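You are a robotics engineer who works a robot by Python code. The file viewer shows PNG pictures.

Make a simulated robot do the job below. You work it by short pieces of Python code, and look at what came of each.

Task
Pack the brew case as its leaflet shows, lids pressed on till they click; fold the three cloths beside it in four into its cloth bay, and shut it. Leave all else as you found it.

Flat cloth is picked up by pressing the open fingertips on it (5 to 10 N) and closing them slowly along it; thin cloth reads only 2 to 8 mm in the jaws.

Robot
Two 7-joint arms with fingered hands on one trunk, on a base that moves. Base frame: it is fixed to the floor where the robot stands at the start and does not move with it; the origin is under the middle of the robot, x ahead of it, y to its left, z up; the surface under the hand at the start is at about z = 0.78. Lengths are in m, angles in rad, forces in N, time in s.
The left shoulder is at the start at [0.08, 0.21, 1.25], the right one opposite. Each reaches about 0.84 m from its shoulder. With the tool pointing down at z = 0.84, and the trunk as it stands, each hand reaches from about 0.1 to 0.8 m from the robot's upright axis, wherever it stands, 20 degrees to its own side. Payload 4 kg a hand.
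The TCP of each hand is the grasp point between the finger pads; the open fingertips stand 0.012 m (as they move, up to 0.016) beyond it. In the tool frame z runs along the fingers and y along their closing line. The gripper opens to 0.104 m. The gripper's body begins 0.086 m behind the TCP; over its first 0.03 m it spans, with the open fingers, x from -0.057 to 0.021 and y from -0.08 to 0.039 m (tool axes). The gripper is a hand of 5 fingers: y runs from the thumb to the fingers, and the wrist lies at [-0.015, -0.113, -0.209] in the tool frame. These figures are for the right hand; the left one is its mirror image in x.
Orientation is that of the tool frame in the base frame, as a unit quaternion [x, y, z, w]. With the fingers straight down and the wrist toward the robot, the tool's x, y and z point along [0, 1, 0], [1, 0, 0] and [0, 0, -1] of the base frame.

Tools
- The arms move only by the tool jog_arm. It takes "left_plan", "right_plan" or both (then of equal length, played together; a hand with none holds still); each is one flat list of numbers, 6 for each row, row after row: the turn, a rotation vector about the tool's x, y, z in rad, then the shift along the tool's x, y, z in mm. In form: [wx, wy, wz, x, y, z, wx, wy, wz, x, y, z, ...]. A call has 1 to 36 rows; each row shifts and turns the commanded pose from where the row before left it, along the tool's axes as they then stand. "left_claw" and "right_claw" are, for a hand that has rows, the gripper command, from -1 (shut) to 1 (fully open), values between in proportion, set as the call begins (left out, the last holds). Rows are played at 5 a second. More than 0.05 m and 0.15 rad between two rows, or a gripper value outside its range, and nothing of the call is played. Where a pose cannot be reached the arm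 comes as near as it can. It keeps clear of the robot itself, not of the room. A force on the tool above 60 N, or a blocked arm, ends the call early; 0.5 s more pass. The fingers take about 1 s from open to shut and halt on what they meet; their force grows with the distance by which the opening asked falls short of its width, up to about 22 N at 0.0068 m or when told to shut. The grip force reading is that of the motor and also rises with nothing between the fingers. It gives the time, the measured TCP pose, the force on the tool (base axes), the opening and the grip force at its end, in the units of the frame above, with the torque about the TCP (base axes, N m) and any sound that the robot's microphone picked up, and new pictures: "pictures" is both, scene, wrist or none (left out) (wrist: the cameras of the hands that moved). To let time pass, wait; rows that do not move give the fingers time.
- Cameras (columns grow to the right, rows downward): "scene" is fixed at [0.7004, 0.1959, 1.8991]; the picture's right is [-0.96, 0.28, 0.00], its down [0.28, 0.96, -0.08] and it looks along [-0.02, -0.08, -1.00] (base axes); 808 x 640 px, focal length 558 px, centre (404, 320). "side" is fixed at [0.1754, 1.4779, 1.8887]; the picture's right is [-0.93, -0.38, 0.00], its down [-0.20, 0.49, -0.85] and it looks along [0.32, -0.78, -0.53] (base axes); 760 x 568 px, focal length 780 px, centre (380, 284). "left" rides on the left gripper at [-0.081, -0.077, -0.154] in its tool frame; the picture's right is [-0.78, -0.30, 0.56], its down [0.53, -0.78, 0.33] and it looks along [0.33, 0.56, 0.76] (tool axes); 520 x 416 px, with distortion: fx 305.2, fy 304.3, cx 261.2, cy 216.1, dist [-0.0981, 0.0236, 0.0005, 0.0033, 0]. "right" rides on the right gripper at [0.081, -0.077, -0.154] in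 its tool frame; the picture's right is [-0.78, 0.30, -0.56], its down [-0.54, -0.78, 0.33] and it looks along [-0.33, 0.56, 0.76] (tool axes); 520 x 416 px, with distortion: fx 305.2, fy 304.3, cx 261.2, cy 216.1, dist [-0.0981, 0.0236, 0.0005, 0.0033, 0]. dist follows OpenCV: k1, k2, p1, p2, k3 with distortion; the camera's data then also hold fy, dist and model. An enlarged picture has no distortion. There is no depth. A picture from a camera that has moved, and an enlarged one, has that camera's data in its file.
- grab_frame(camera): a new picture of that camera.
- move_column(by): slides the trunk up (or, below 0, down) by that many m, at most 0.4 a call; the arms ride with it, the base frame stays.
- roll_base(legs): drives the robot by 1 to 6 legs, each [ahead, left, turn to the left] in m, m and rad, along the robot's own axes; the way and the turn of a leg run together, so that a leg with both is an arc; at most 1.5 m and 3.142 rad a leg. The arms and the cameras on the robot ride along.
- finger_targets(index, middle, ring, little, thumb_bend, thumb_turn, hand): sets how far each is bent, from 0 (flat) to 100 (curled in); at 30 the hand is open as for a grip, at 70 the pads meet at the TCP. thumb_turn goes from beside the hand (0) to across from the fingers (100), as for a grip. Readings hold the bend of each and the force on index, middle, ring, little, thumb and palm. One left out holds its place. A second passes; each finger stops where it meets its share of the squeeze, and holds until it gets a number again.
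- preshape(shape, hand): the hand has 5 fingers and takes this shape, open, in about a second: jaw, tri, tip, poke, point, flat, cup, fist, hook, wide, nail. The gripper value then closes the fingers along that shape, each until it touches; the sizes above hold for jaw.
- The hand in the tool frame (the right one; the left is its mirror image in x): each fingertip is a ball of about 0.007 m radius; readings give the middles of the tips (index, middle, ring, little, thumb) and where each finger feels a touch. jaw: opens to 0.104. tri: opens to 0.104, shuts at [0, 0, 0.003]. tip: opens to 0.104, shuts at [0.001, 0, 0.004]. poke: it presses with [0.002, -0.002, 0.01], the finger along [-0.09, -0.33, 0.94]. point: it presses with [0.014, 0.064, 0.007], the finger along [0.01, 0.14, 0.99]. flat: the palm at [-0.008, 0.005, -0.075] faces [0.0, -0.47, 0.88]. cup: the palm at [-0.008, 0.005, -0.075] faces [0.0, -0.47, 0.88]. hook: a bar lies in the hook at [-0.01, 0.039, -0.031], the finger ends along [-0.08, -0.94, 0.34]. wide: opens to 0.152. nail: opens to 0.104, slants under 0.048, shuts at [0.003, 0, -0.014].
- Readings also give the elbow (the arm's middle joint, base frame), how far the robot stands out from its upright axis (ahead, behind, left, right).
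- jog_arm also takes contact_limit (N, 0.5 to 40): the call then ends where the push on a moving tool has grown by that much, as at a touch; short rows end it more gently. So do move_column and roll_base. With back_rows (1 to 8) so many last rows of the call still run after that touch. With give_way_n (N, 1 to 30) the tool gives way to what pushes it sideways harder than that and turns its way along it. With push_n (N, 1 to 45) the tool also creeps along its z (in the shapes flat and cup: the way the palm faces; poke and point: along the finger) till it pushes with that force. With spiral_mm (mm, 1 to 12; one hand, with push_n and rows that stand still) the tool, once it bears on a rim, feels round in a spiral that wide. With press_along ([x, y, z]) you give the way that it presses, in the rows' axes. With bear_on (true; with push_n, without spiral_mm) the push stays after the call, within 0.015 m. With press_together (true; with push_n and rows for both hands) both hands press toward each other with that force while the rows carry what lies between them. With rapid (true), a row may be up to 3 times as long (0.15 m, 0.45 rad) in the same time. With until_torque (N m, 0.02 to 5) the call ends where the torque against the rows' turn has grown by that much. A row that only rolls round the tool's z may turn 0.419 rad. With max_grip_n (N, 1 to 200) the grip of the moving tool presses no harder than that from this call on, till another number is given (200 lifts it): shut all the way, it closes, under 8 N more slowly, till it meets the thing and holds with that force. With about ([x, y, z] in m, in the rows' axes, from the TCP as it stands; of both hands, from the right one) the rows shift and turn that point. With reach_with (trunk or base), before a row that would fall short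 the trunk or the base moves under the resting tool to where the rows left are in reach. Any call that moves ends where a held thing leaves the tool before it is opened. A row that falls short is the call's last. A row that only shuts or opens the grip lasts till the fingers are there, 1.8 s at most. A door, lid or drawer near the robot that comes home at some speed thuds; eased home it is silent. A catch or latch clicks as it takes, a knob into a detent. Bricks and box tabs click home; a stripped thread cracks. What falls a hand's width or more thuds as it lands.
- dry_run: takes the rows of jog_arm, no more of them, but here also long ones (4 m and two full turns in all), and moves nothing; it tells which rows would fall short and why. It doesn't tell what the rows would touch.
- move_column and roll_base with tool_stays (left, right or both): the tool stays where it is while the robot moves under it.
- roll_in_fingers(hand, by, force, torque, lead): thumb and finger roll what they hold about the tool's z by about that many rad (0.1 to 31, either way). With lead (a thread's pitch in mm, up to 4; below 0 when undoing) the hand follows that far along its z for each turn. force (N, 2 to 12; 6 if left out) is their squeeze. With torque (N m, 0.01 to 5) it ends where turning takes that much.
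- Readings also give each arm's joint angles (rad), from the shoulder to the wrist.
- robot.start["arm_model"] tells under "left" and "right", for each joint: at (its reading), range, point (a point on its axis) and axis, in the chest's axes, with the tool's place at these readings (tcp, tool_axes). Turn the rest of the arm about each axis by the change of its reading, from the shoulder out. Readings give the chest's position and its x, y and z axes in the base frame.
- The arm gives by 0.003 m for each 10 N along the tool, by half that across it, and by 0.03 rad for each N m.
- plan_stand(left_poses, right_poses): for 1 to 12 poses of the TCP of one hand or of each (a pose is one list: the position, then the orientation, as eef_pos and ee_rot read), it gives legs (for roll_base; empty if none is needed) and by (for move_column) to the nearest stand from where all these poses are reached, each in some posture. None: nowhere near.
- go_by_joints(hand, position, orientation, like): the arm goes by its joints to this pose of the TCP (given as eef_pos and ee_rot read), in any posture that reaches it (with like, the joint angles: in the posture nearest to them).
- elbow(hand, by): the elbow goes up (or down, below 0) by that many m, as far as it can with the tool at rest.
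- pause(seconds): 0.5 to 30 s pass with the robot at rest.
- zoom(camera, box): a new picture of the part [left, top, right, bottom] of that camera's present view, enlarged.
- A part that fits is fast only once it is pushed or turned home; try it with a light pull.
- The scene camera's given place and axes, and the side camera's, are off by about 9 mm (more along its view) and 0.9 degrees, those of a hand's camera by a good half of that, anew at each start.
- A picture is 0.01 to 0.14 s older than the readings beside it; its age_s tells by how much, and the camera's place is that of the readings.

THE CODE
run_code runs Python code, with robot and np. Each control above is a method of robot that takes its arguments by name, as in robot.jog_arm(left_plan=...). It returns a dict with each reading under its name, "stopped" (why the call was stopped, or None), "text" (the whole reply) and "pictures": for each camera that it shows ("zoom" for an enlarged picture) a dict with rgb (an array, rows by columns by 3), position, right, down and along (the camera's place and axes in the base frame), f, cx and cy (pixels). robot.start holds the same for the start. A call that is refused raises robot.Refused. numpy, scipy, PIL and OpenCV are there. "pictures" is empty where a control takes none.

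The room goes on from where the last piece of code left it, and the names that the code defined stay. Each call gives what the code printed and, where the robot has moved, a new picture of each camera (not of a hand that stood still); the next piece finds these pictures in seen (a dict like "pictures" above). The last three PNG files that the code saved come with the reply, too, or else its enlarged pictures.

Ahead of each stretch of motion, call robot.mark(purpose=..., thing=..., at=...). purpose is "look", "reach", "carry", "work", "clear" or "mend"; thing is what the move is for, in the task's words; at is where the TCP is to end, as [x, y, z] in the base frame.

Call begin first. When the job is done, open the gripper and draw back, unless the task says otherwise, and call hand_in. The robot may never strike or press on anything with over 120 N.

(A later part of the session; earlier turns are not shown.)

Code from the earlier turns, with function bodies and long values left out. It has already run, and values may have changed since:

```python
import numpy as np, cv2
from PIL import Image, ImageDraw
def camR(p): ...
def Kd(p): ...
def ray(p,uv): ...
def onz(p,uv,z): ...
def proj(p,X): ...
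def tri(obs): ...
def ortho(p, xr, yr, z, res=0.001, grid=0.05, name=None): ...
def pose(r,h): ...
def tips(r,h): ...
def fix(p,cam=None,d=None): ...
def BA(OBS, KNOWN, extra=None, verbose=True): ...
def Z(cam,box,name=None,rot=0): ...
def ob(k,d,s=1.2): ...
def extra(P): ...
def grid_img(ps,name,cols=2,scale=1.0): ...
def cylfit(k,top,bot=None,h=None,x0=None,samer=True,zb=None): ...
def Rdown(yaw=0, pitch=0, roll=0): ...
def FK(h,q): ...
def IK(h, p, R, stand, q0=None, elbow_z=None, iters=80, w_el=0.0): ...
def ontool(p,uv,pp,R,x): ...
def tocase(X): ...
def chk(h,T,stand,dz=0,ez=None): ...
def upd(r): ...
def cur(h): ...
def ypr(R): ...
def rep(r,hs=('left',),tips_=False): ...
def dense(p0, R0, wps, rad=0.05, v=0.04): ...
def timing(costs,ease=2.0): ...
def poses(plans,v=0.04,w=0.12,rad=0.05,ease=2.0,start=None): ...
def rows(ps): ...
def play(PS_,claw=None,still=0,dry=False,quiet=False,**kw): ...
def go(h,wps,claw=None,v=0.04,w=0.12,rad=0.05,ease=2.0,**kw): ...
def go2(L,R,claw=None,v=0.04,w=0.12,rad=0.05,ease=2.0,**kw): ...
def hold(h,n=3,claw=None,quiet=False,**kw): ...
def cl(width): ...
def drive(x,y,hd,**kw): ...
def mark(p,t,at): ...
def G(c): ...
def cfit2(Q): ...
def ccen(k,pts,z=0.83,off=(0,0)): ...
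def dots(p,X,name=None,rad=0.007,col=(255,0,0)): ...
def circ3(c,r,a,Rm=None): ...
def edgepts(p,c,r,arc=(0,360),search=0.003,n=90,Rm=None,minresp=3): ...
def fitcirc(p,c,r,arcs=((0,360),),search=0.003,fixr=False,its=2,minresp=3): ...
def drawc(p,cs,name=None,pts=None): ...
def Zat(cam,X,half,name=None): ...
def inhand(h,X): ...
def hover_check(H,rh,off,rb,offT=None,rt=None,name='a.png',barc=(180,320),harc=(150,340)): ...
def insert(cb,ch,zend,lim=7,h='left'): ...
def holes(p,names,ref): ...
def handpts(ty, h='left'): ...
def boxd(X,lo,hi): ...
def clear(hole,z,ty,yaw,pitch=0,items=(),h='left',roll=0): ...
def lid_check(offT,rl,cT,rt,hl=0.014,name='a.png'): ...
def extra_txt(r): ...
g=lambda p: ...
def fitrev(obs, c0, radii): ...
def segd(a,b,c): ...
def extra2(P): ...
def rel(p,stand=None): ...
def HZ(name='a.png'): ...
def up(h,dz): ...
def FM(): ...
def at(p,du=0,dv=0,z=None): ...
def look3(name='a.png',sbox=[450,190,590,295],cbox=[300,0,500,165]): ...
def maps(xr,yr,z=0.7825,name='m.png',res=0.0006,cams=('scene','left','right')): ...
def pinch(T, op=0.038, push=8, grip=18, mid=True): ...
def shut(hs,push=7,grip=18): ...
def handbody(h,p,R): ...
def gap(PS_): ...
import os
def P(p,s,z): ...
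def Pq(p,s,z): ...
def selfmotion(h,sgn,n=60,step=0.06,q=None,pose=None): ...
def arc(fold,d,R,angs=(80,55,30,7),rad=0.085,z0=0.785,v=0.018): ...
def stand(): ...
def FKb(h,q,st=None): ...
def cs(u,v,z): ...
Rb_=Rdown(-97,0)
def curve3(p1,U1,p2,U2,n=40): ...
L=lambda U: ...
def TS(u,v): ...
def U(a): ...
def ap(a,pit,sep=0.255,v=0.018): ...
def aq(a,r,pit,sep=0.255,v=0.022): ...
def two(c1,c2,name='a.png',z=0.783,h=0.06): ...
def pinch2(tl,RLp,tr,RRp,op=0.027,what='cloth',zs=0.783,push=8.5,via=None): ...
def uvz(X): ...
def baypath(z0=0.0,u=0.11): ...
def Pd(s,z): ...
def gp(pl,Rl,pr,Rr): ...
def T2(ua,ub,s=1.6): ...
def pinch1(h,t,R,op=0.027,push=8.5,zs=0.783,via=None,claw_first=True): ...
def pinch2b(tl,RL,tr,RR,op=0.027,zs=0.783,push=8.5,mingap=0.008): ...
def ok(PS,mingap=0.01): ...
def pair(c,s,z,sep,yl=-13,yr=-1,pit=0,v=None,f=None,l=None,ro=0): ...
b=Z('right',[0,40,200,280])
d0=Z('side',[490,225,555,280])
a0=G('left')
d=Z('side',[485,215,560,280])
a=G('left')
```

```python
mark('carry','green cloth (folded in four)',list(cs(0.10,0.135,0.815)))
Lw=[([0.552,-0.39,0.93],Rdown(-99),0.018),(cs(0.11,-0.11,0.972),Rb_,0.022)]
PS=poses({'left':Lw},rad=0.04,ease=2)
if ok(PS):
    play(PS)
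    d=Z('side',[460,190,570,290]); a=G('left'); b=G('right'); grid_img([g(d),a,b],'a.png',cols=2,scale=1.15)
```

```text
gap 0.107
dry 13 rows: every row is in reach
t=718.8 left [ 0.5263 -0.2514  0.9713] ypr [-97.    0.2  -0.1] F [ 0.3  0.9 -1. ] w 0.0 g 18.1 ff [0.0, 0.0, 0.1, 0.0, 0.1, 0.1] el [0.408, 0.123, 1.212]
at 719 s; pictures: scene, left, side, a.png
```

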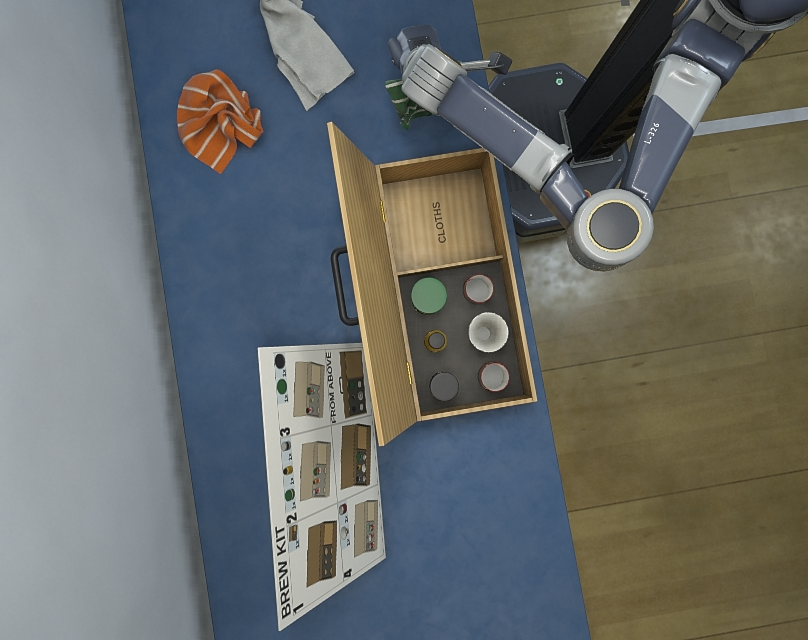

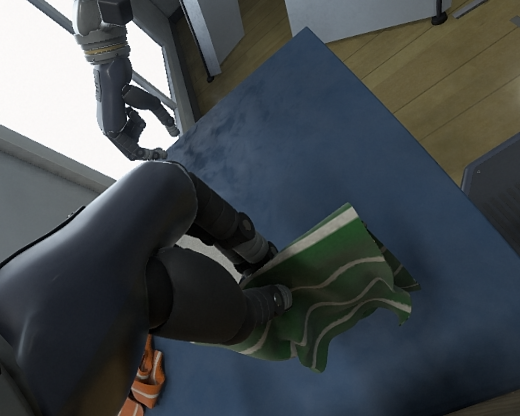

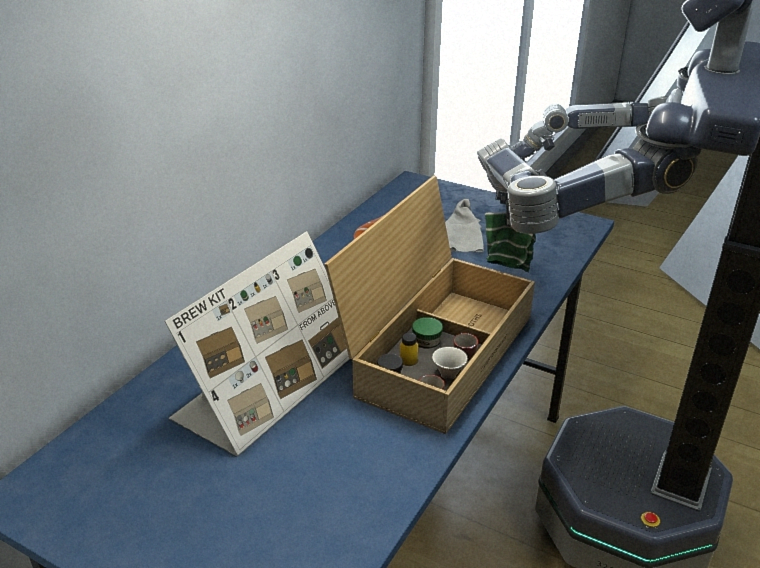

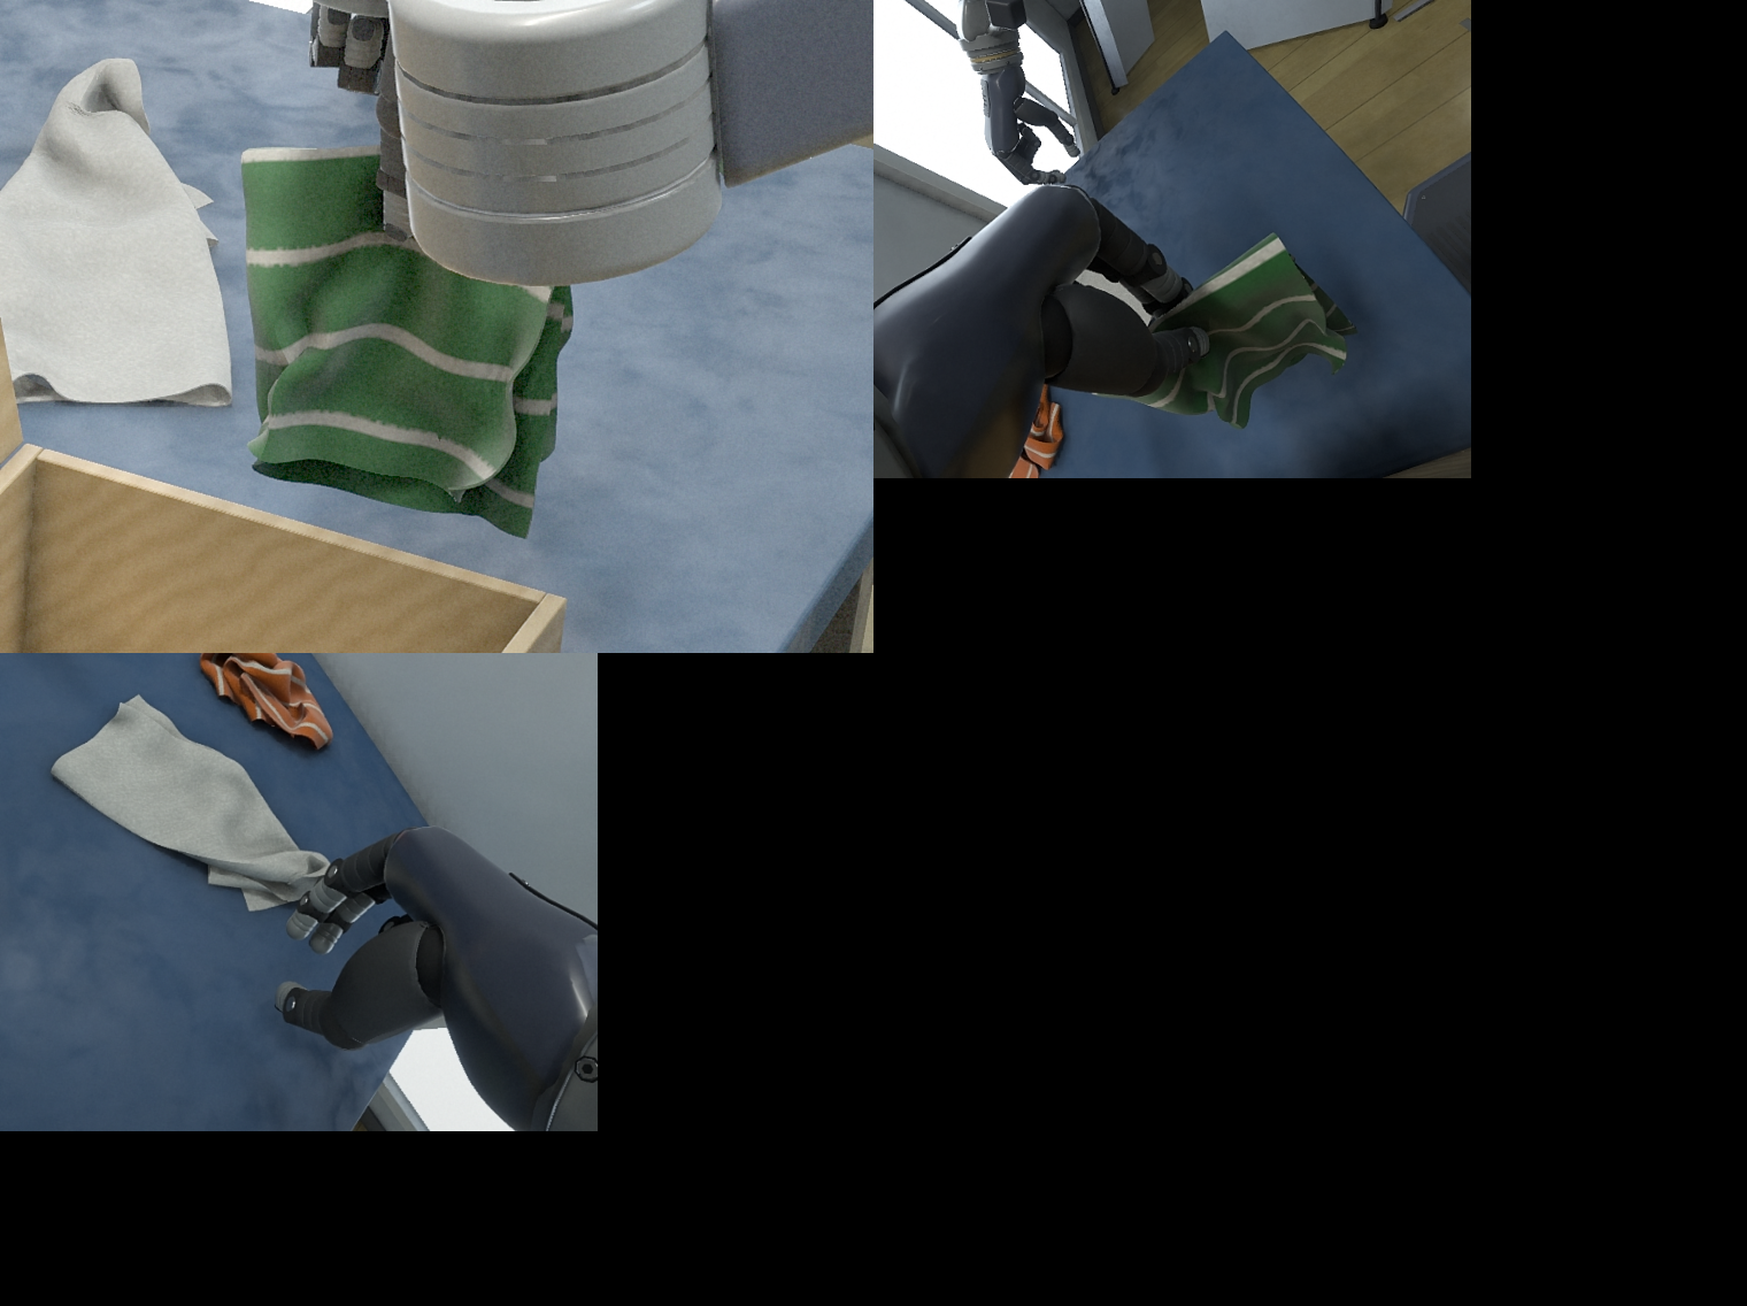

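```python
def baypath2(z0=0.0,u=0.11):
    return [(cs(u,-0.06,0.95),Rb_,0.016),(cs(u,0.0,0.938),Rb_,0.015),(cs(u,0.055,0.912),Rb_,0.014),(cs(u,0.10,0.872+z0/2),Rdown(-97,4),0.012),(cs(u,0.128,0.832+z0),Rdown(-97,8),0.01)]
PS=poses({'left':baypath2()},rad=0.025,ease=2)
if ok(PS):
    play(PS)
    d=Z('side',[410,240,540,340]); a=G('left'); c=Z('scene',[360,130,520,290]); grid_img([g(d),a,c],'a.png',cols=2,scale=1.1)
```

```text
gap 0.224
dry 24 rows: every row is in reach
t=724.4 left [ 0.5564 -0.0148  0.8325] ypr [-97.2   7.8   0. ] F [-0.1  4.1  0. ] w 0.0 g 18.0 ff [0.1, 0.0, 0.0, 0.1, 0.1, 0.0] el [0.306, 0.164, 1.126]
at 724 s; pictures: scene, left, side, a.png
```

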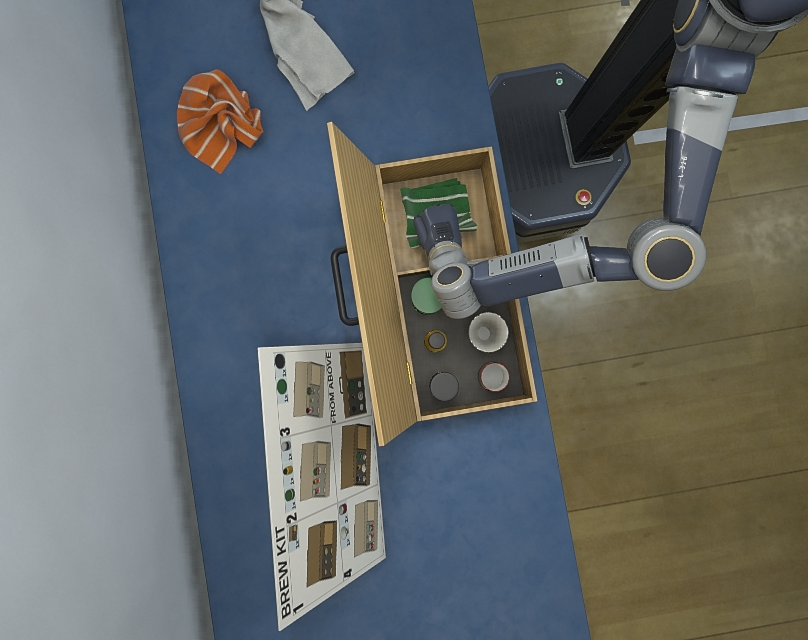

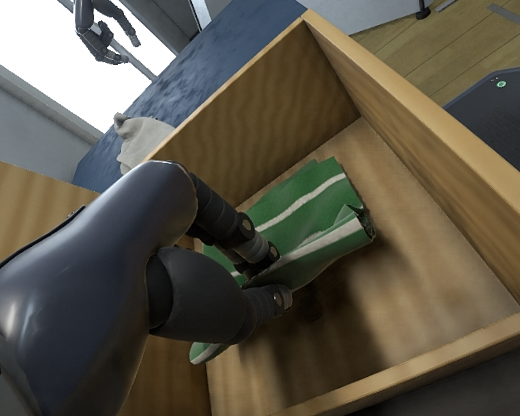

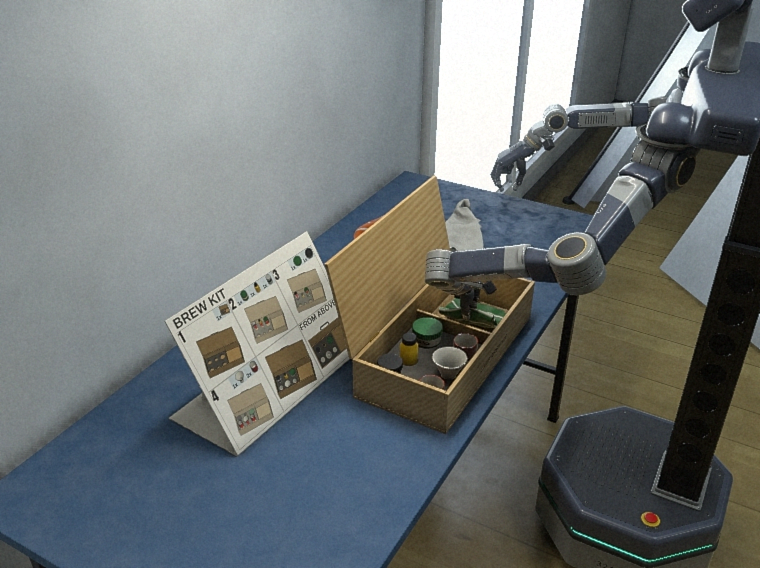

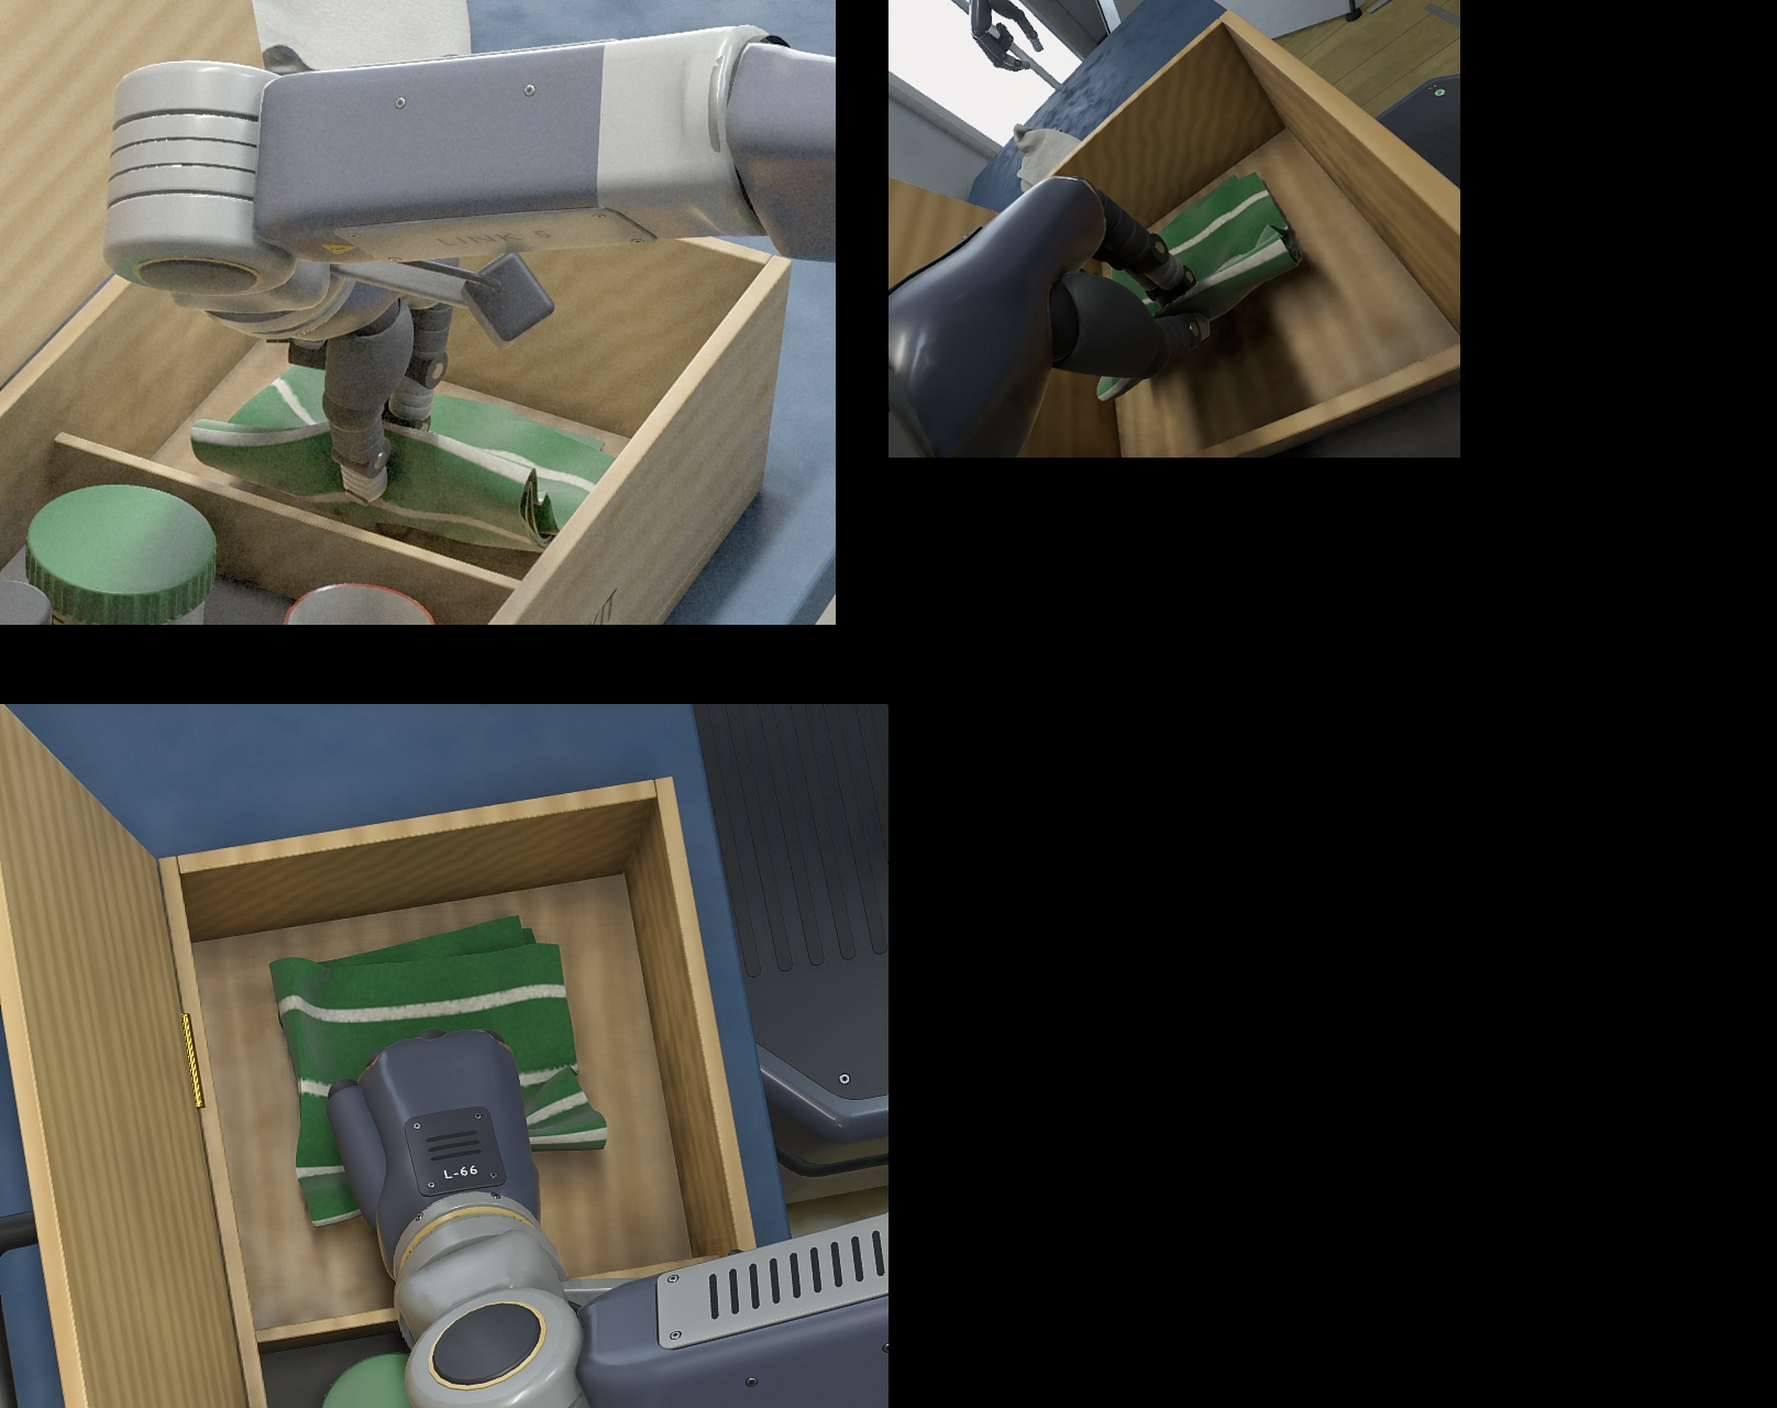

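```python
go('left',[(cs(0.11,0.138,0.816),Rdown(-97,12),0.007)],ease=1,quiet=True)
mark('clear','green cloth',list(cs(0.11,0.138,0.85)))
go('left',[(cs(0.11,0.140,0.819),Rdown(-97,12),0.0015),(cs(0.11,0.142,0.845),Rdown(-97,8),0.008)],rad=0.002,ease=1,claw=cl(0.042),max_grip_n=200)
d=Z('side',[410,260,530,345]); a=G('left'); c=Z('scene',[360,130,520,290]); grid_img([g(d),a,c],'a.png',cols=2,scale=1.1)
```

```text
t=727.9 left [ 0.5577 -0.0032  0.8449] ypr [-97.    7.9   0.3] F [-1.8  3.1 -0.3] w 0.0411 g 0.0 ff [0.0, 0.1, 0.0, 0.0, 0.1, 0.0] el [0.303, 0.168, 1.133]
   off target left [ 0.1 -1.6 -0.1]
at 728 s; pictures: scene, left, side, a.png
```

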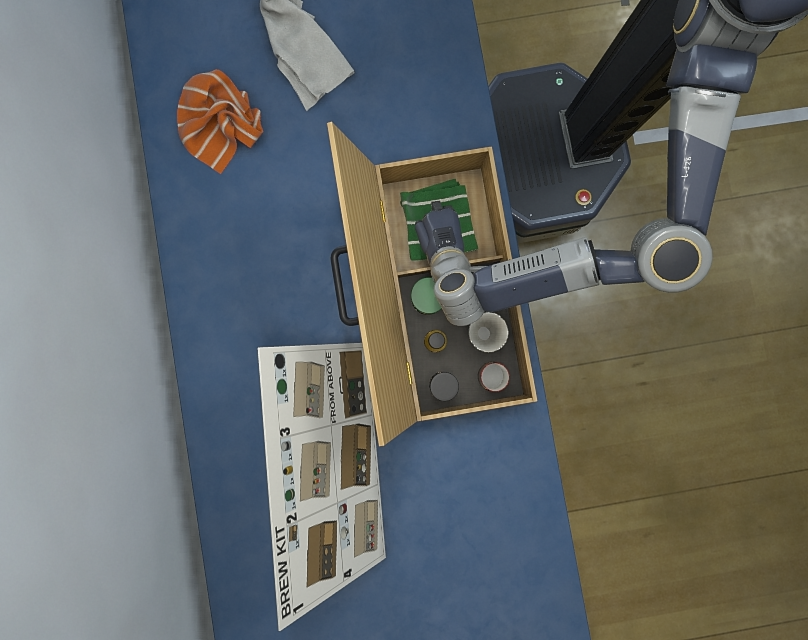

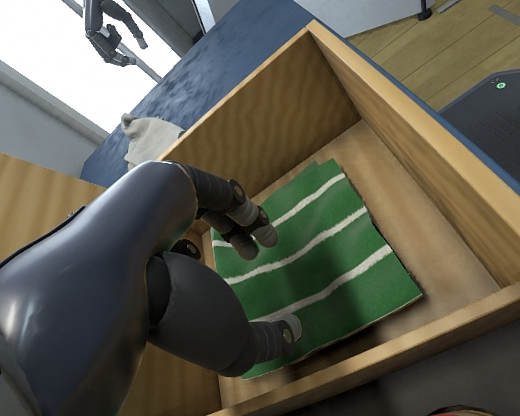

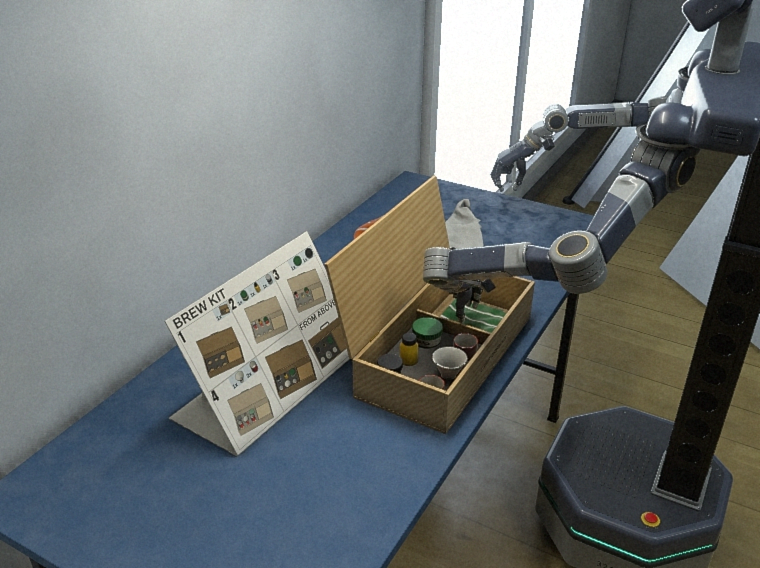

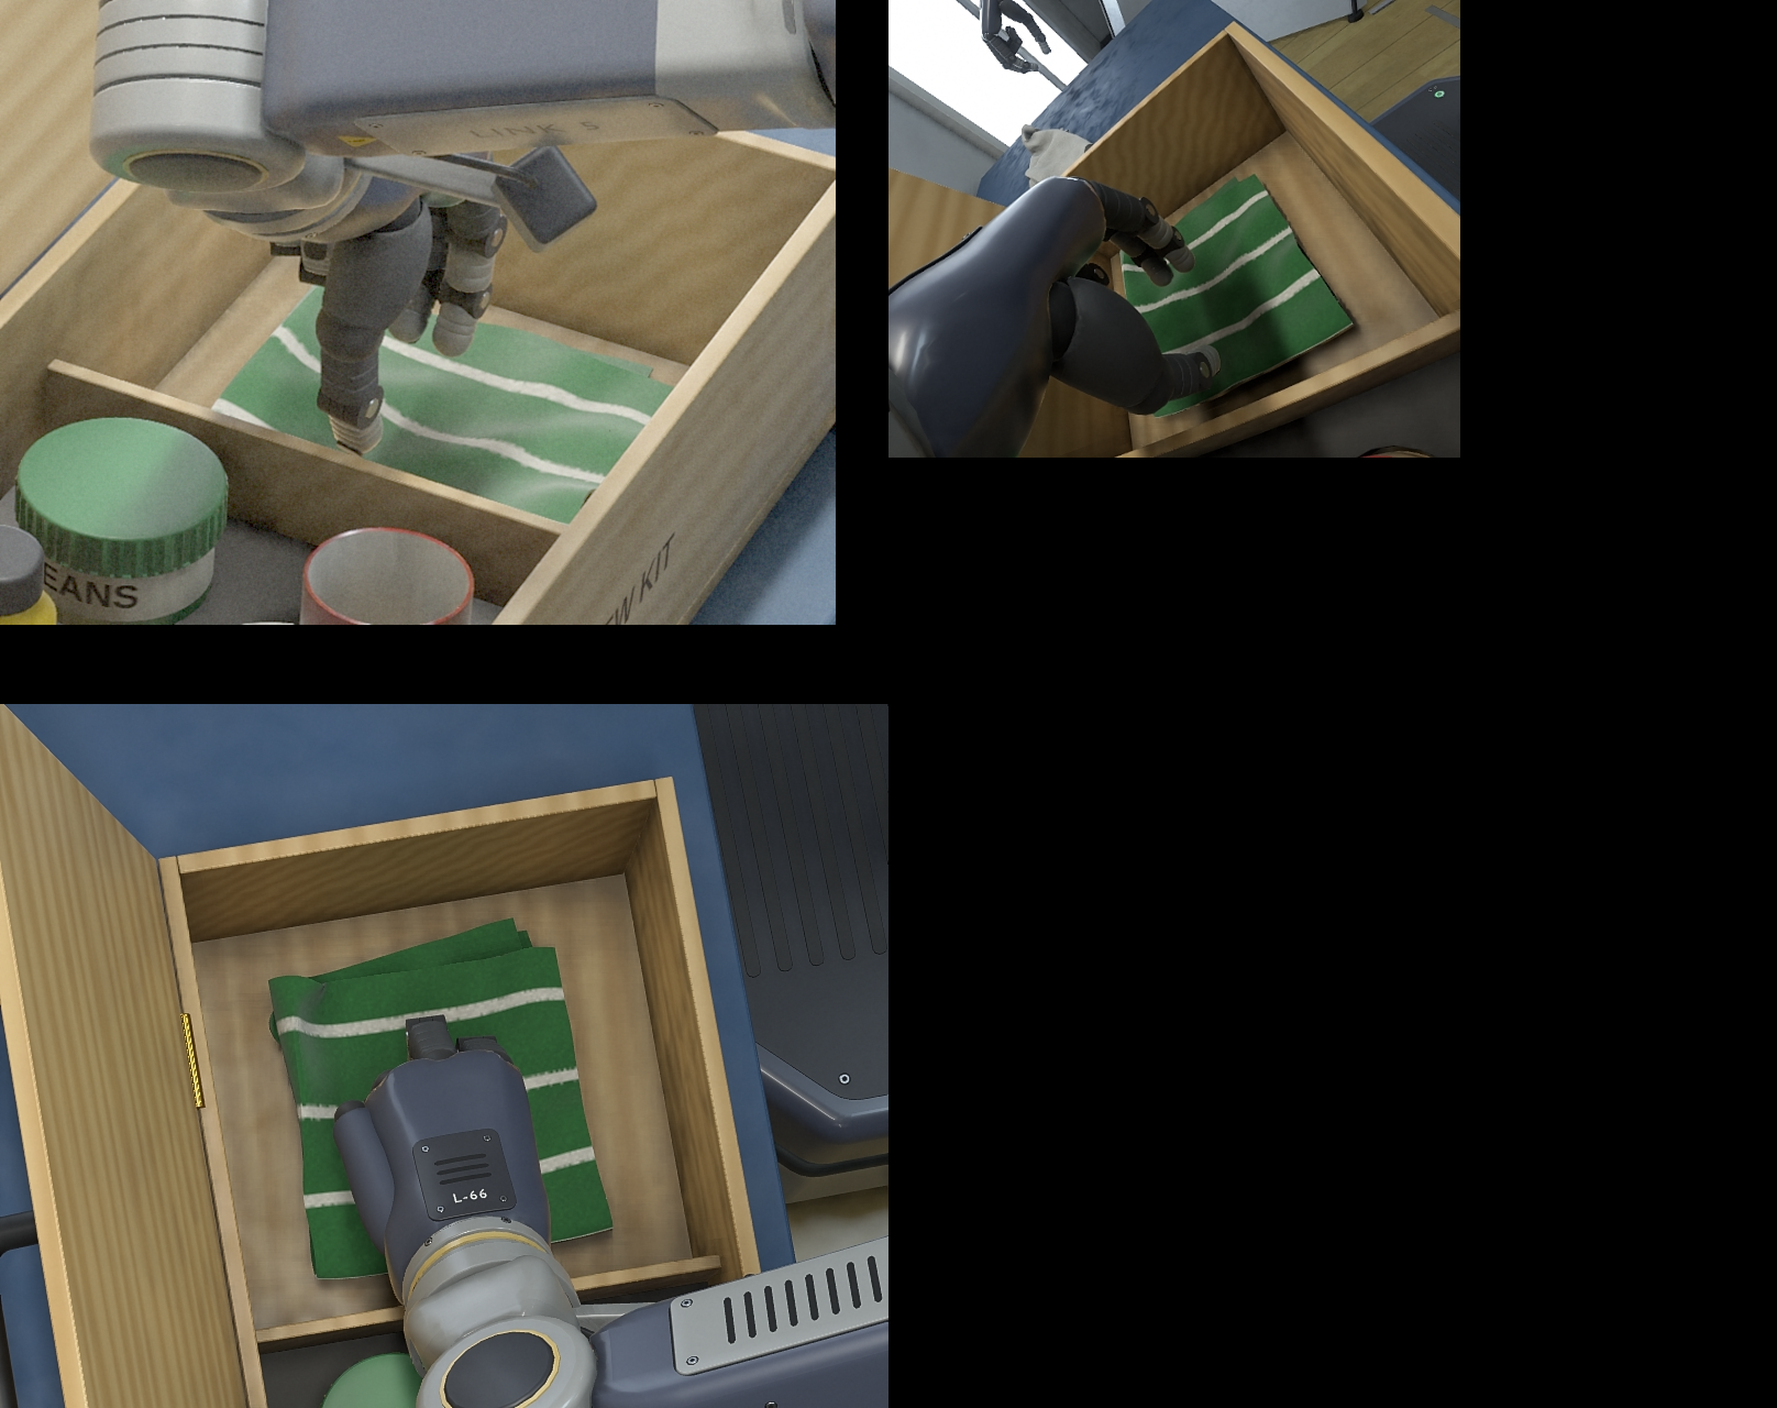

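```python
ims=[]
for cam in ('scene','right'):
    p=Zat(cam,[0.71,-0.46,0.785],0.17); ortho(fix(p),(0.60,0.82),(-0.63,-0.30),0.784,0.00035,0.02,'t1.png'); ims.append(np.array(Image.open('t1.png')))
os.remove('t1.png'); grid_img(ims,'a.png',cols=2)
b=Z('right',[165,140,305,240]); b2=Z('right',[30,20,190,150]); d=Z('side',[435,190,495,260]); c=Z('scene',[280,70,350,120]); grid_img([b,b2,g(d),c],'b.png',cols=2,scale=1.15)
```

```text
at 728 s; pictures: a.png, b.png
```

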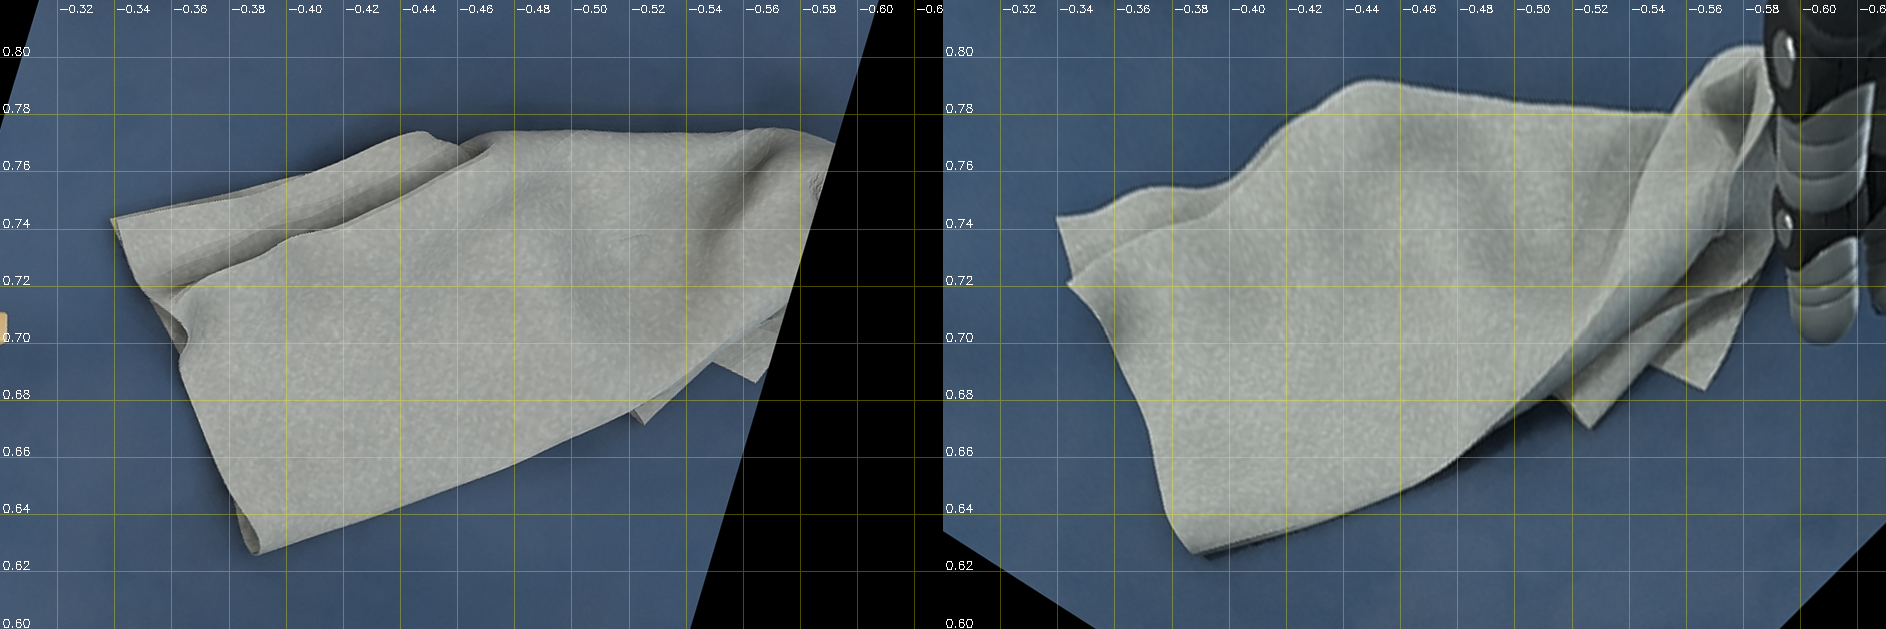

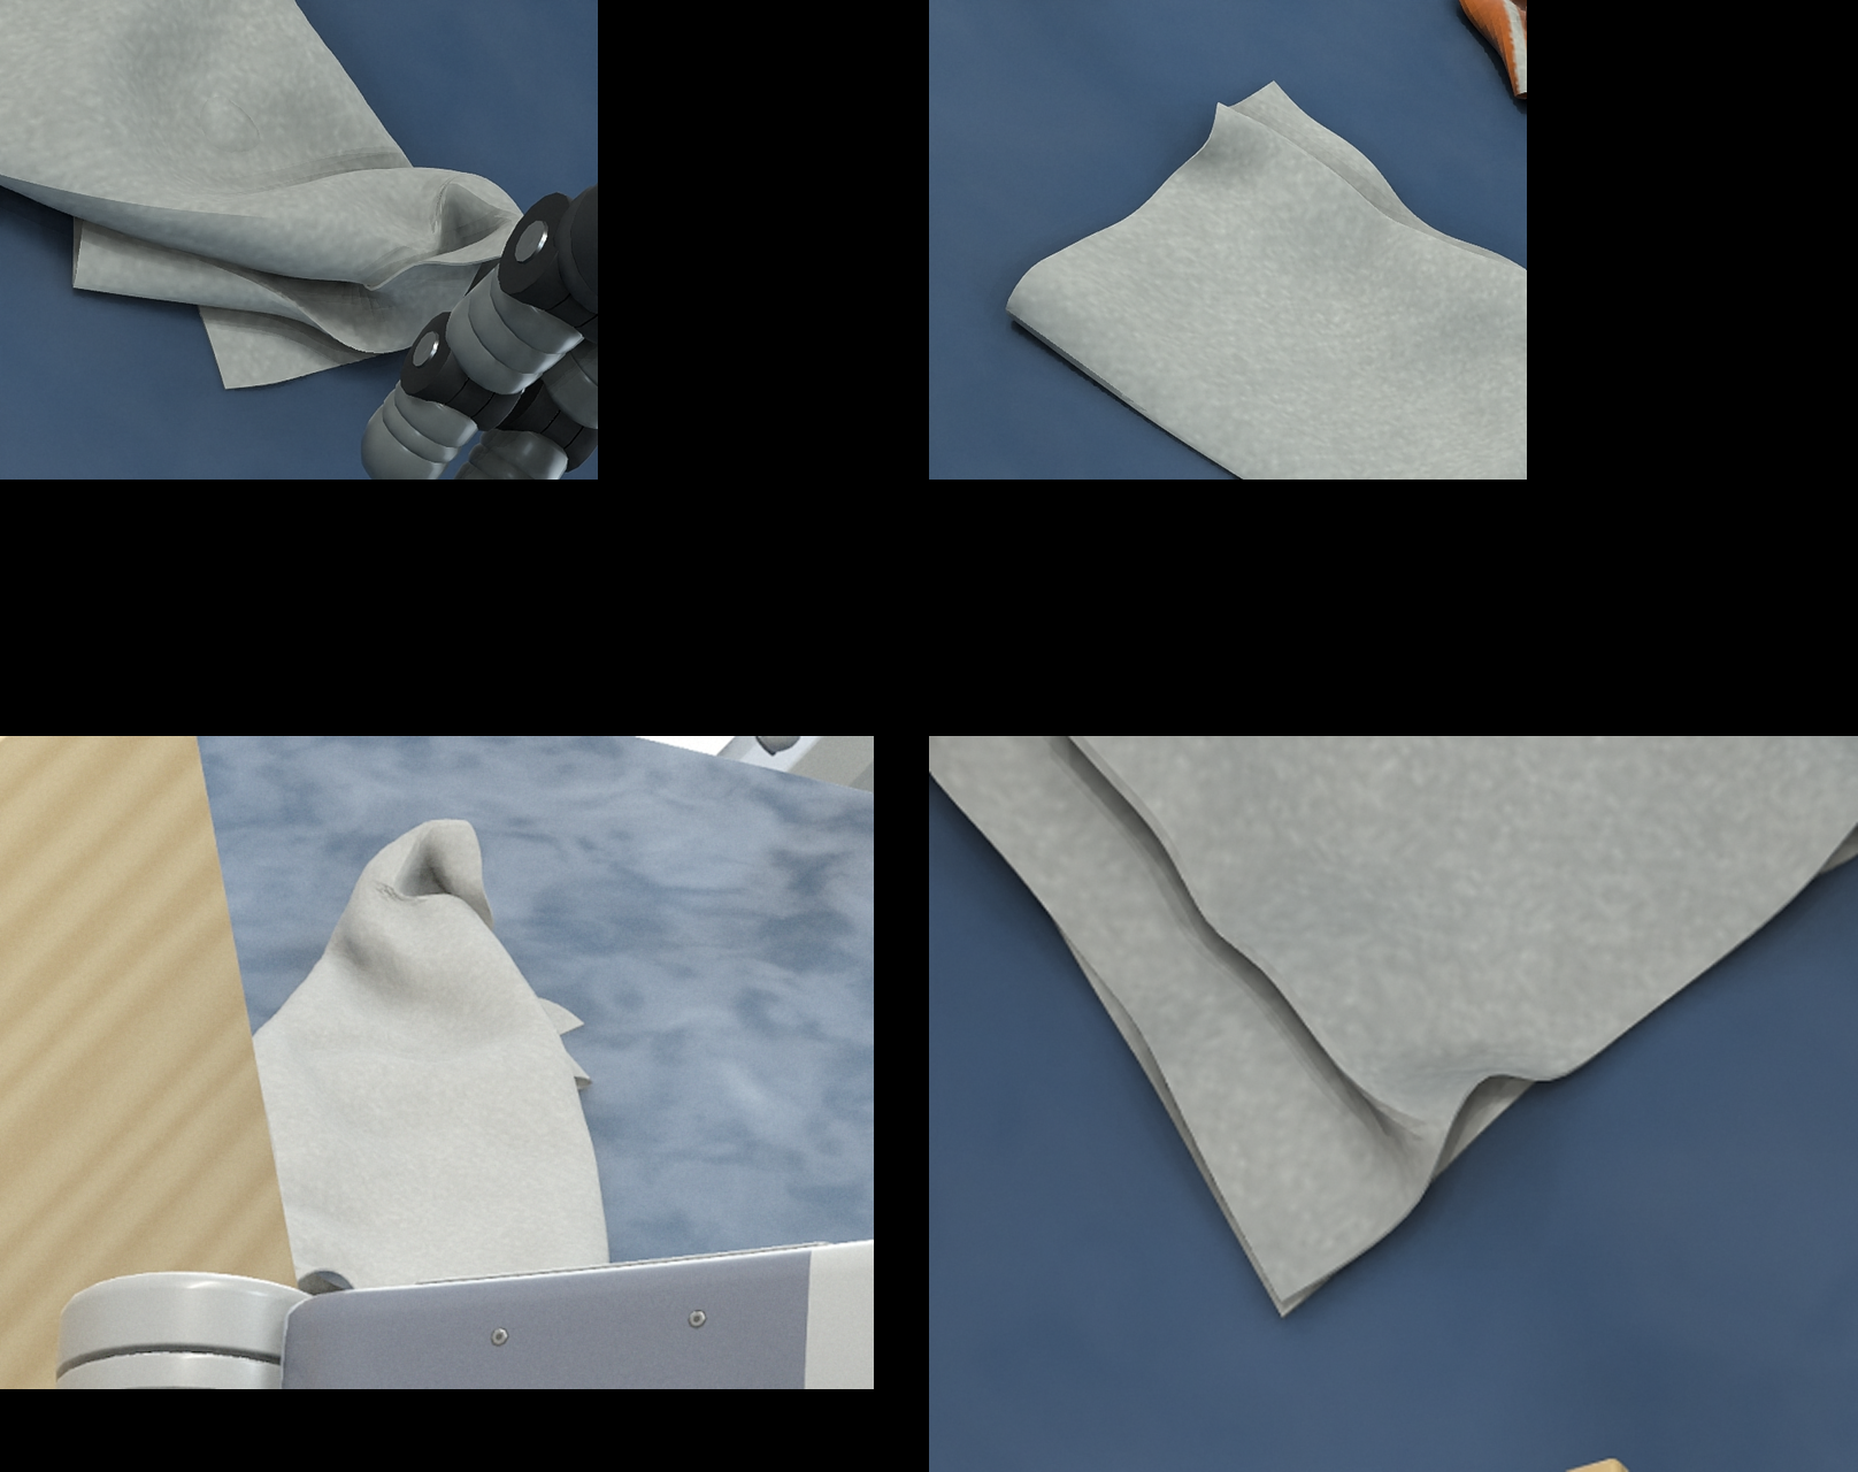

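```python
mark('reach','white cloth',[0.63,-0.37,0.88])
Lw=[(cs(0.105,0.125,0.90),Rdown(-97,4),0.025),(cs(0.10,0.04,0.96),Rdown(-90),0.035),(cs(0.11,-0.10,0.955),Rdown(-65),0.04),([0.625,-0.365,0.89],Rdown(-40),0.035)]
PS=poses({'left':Lw},rad=0.05,ease=2)
if ok(PS):
    play(PS,claw={'left':cl(0.027)})
    a=Zat('left',[0.73,-0.56,0.80],0.07); b=Z('right',[165,130,325,250]); grid_img([a,b],'a.png',cols=2,scale=1.7)
    c=Z('scene',[370,150,510,280]); Image.fromarray(c['rgb']).save('b.png')
```

```text
gap 0.121
dry 16 rows: every row is in reach
t=732.2 left [ 0.625  -0.3642  0.8893] ypr [-40.1  -0.1  -0.2] F [-0.3  1.6 -0.6] w 0.0266 g 0.0 ff [0.1, 0.0, 0.0, 0.0, 0.0, 0.0] el [0.473, 0.005, 1.171]
at 732 s; pictures: scene, left, side, a.png, b.png
```

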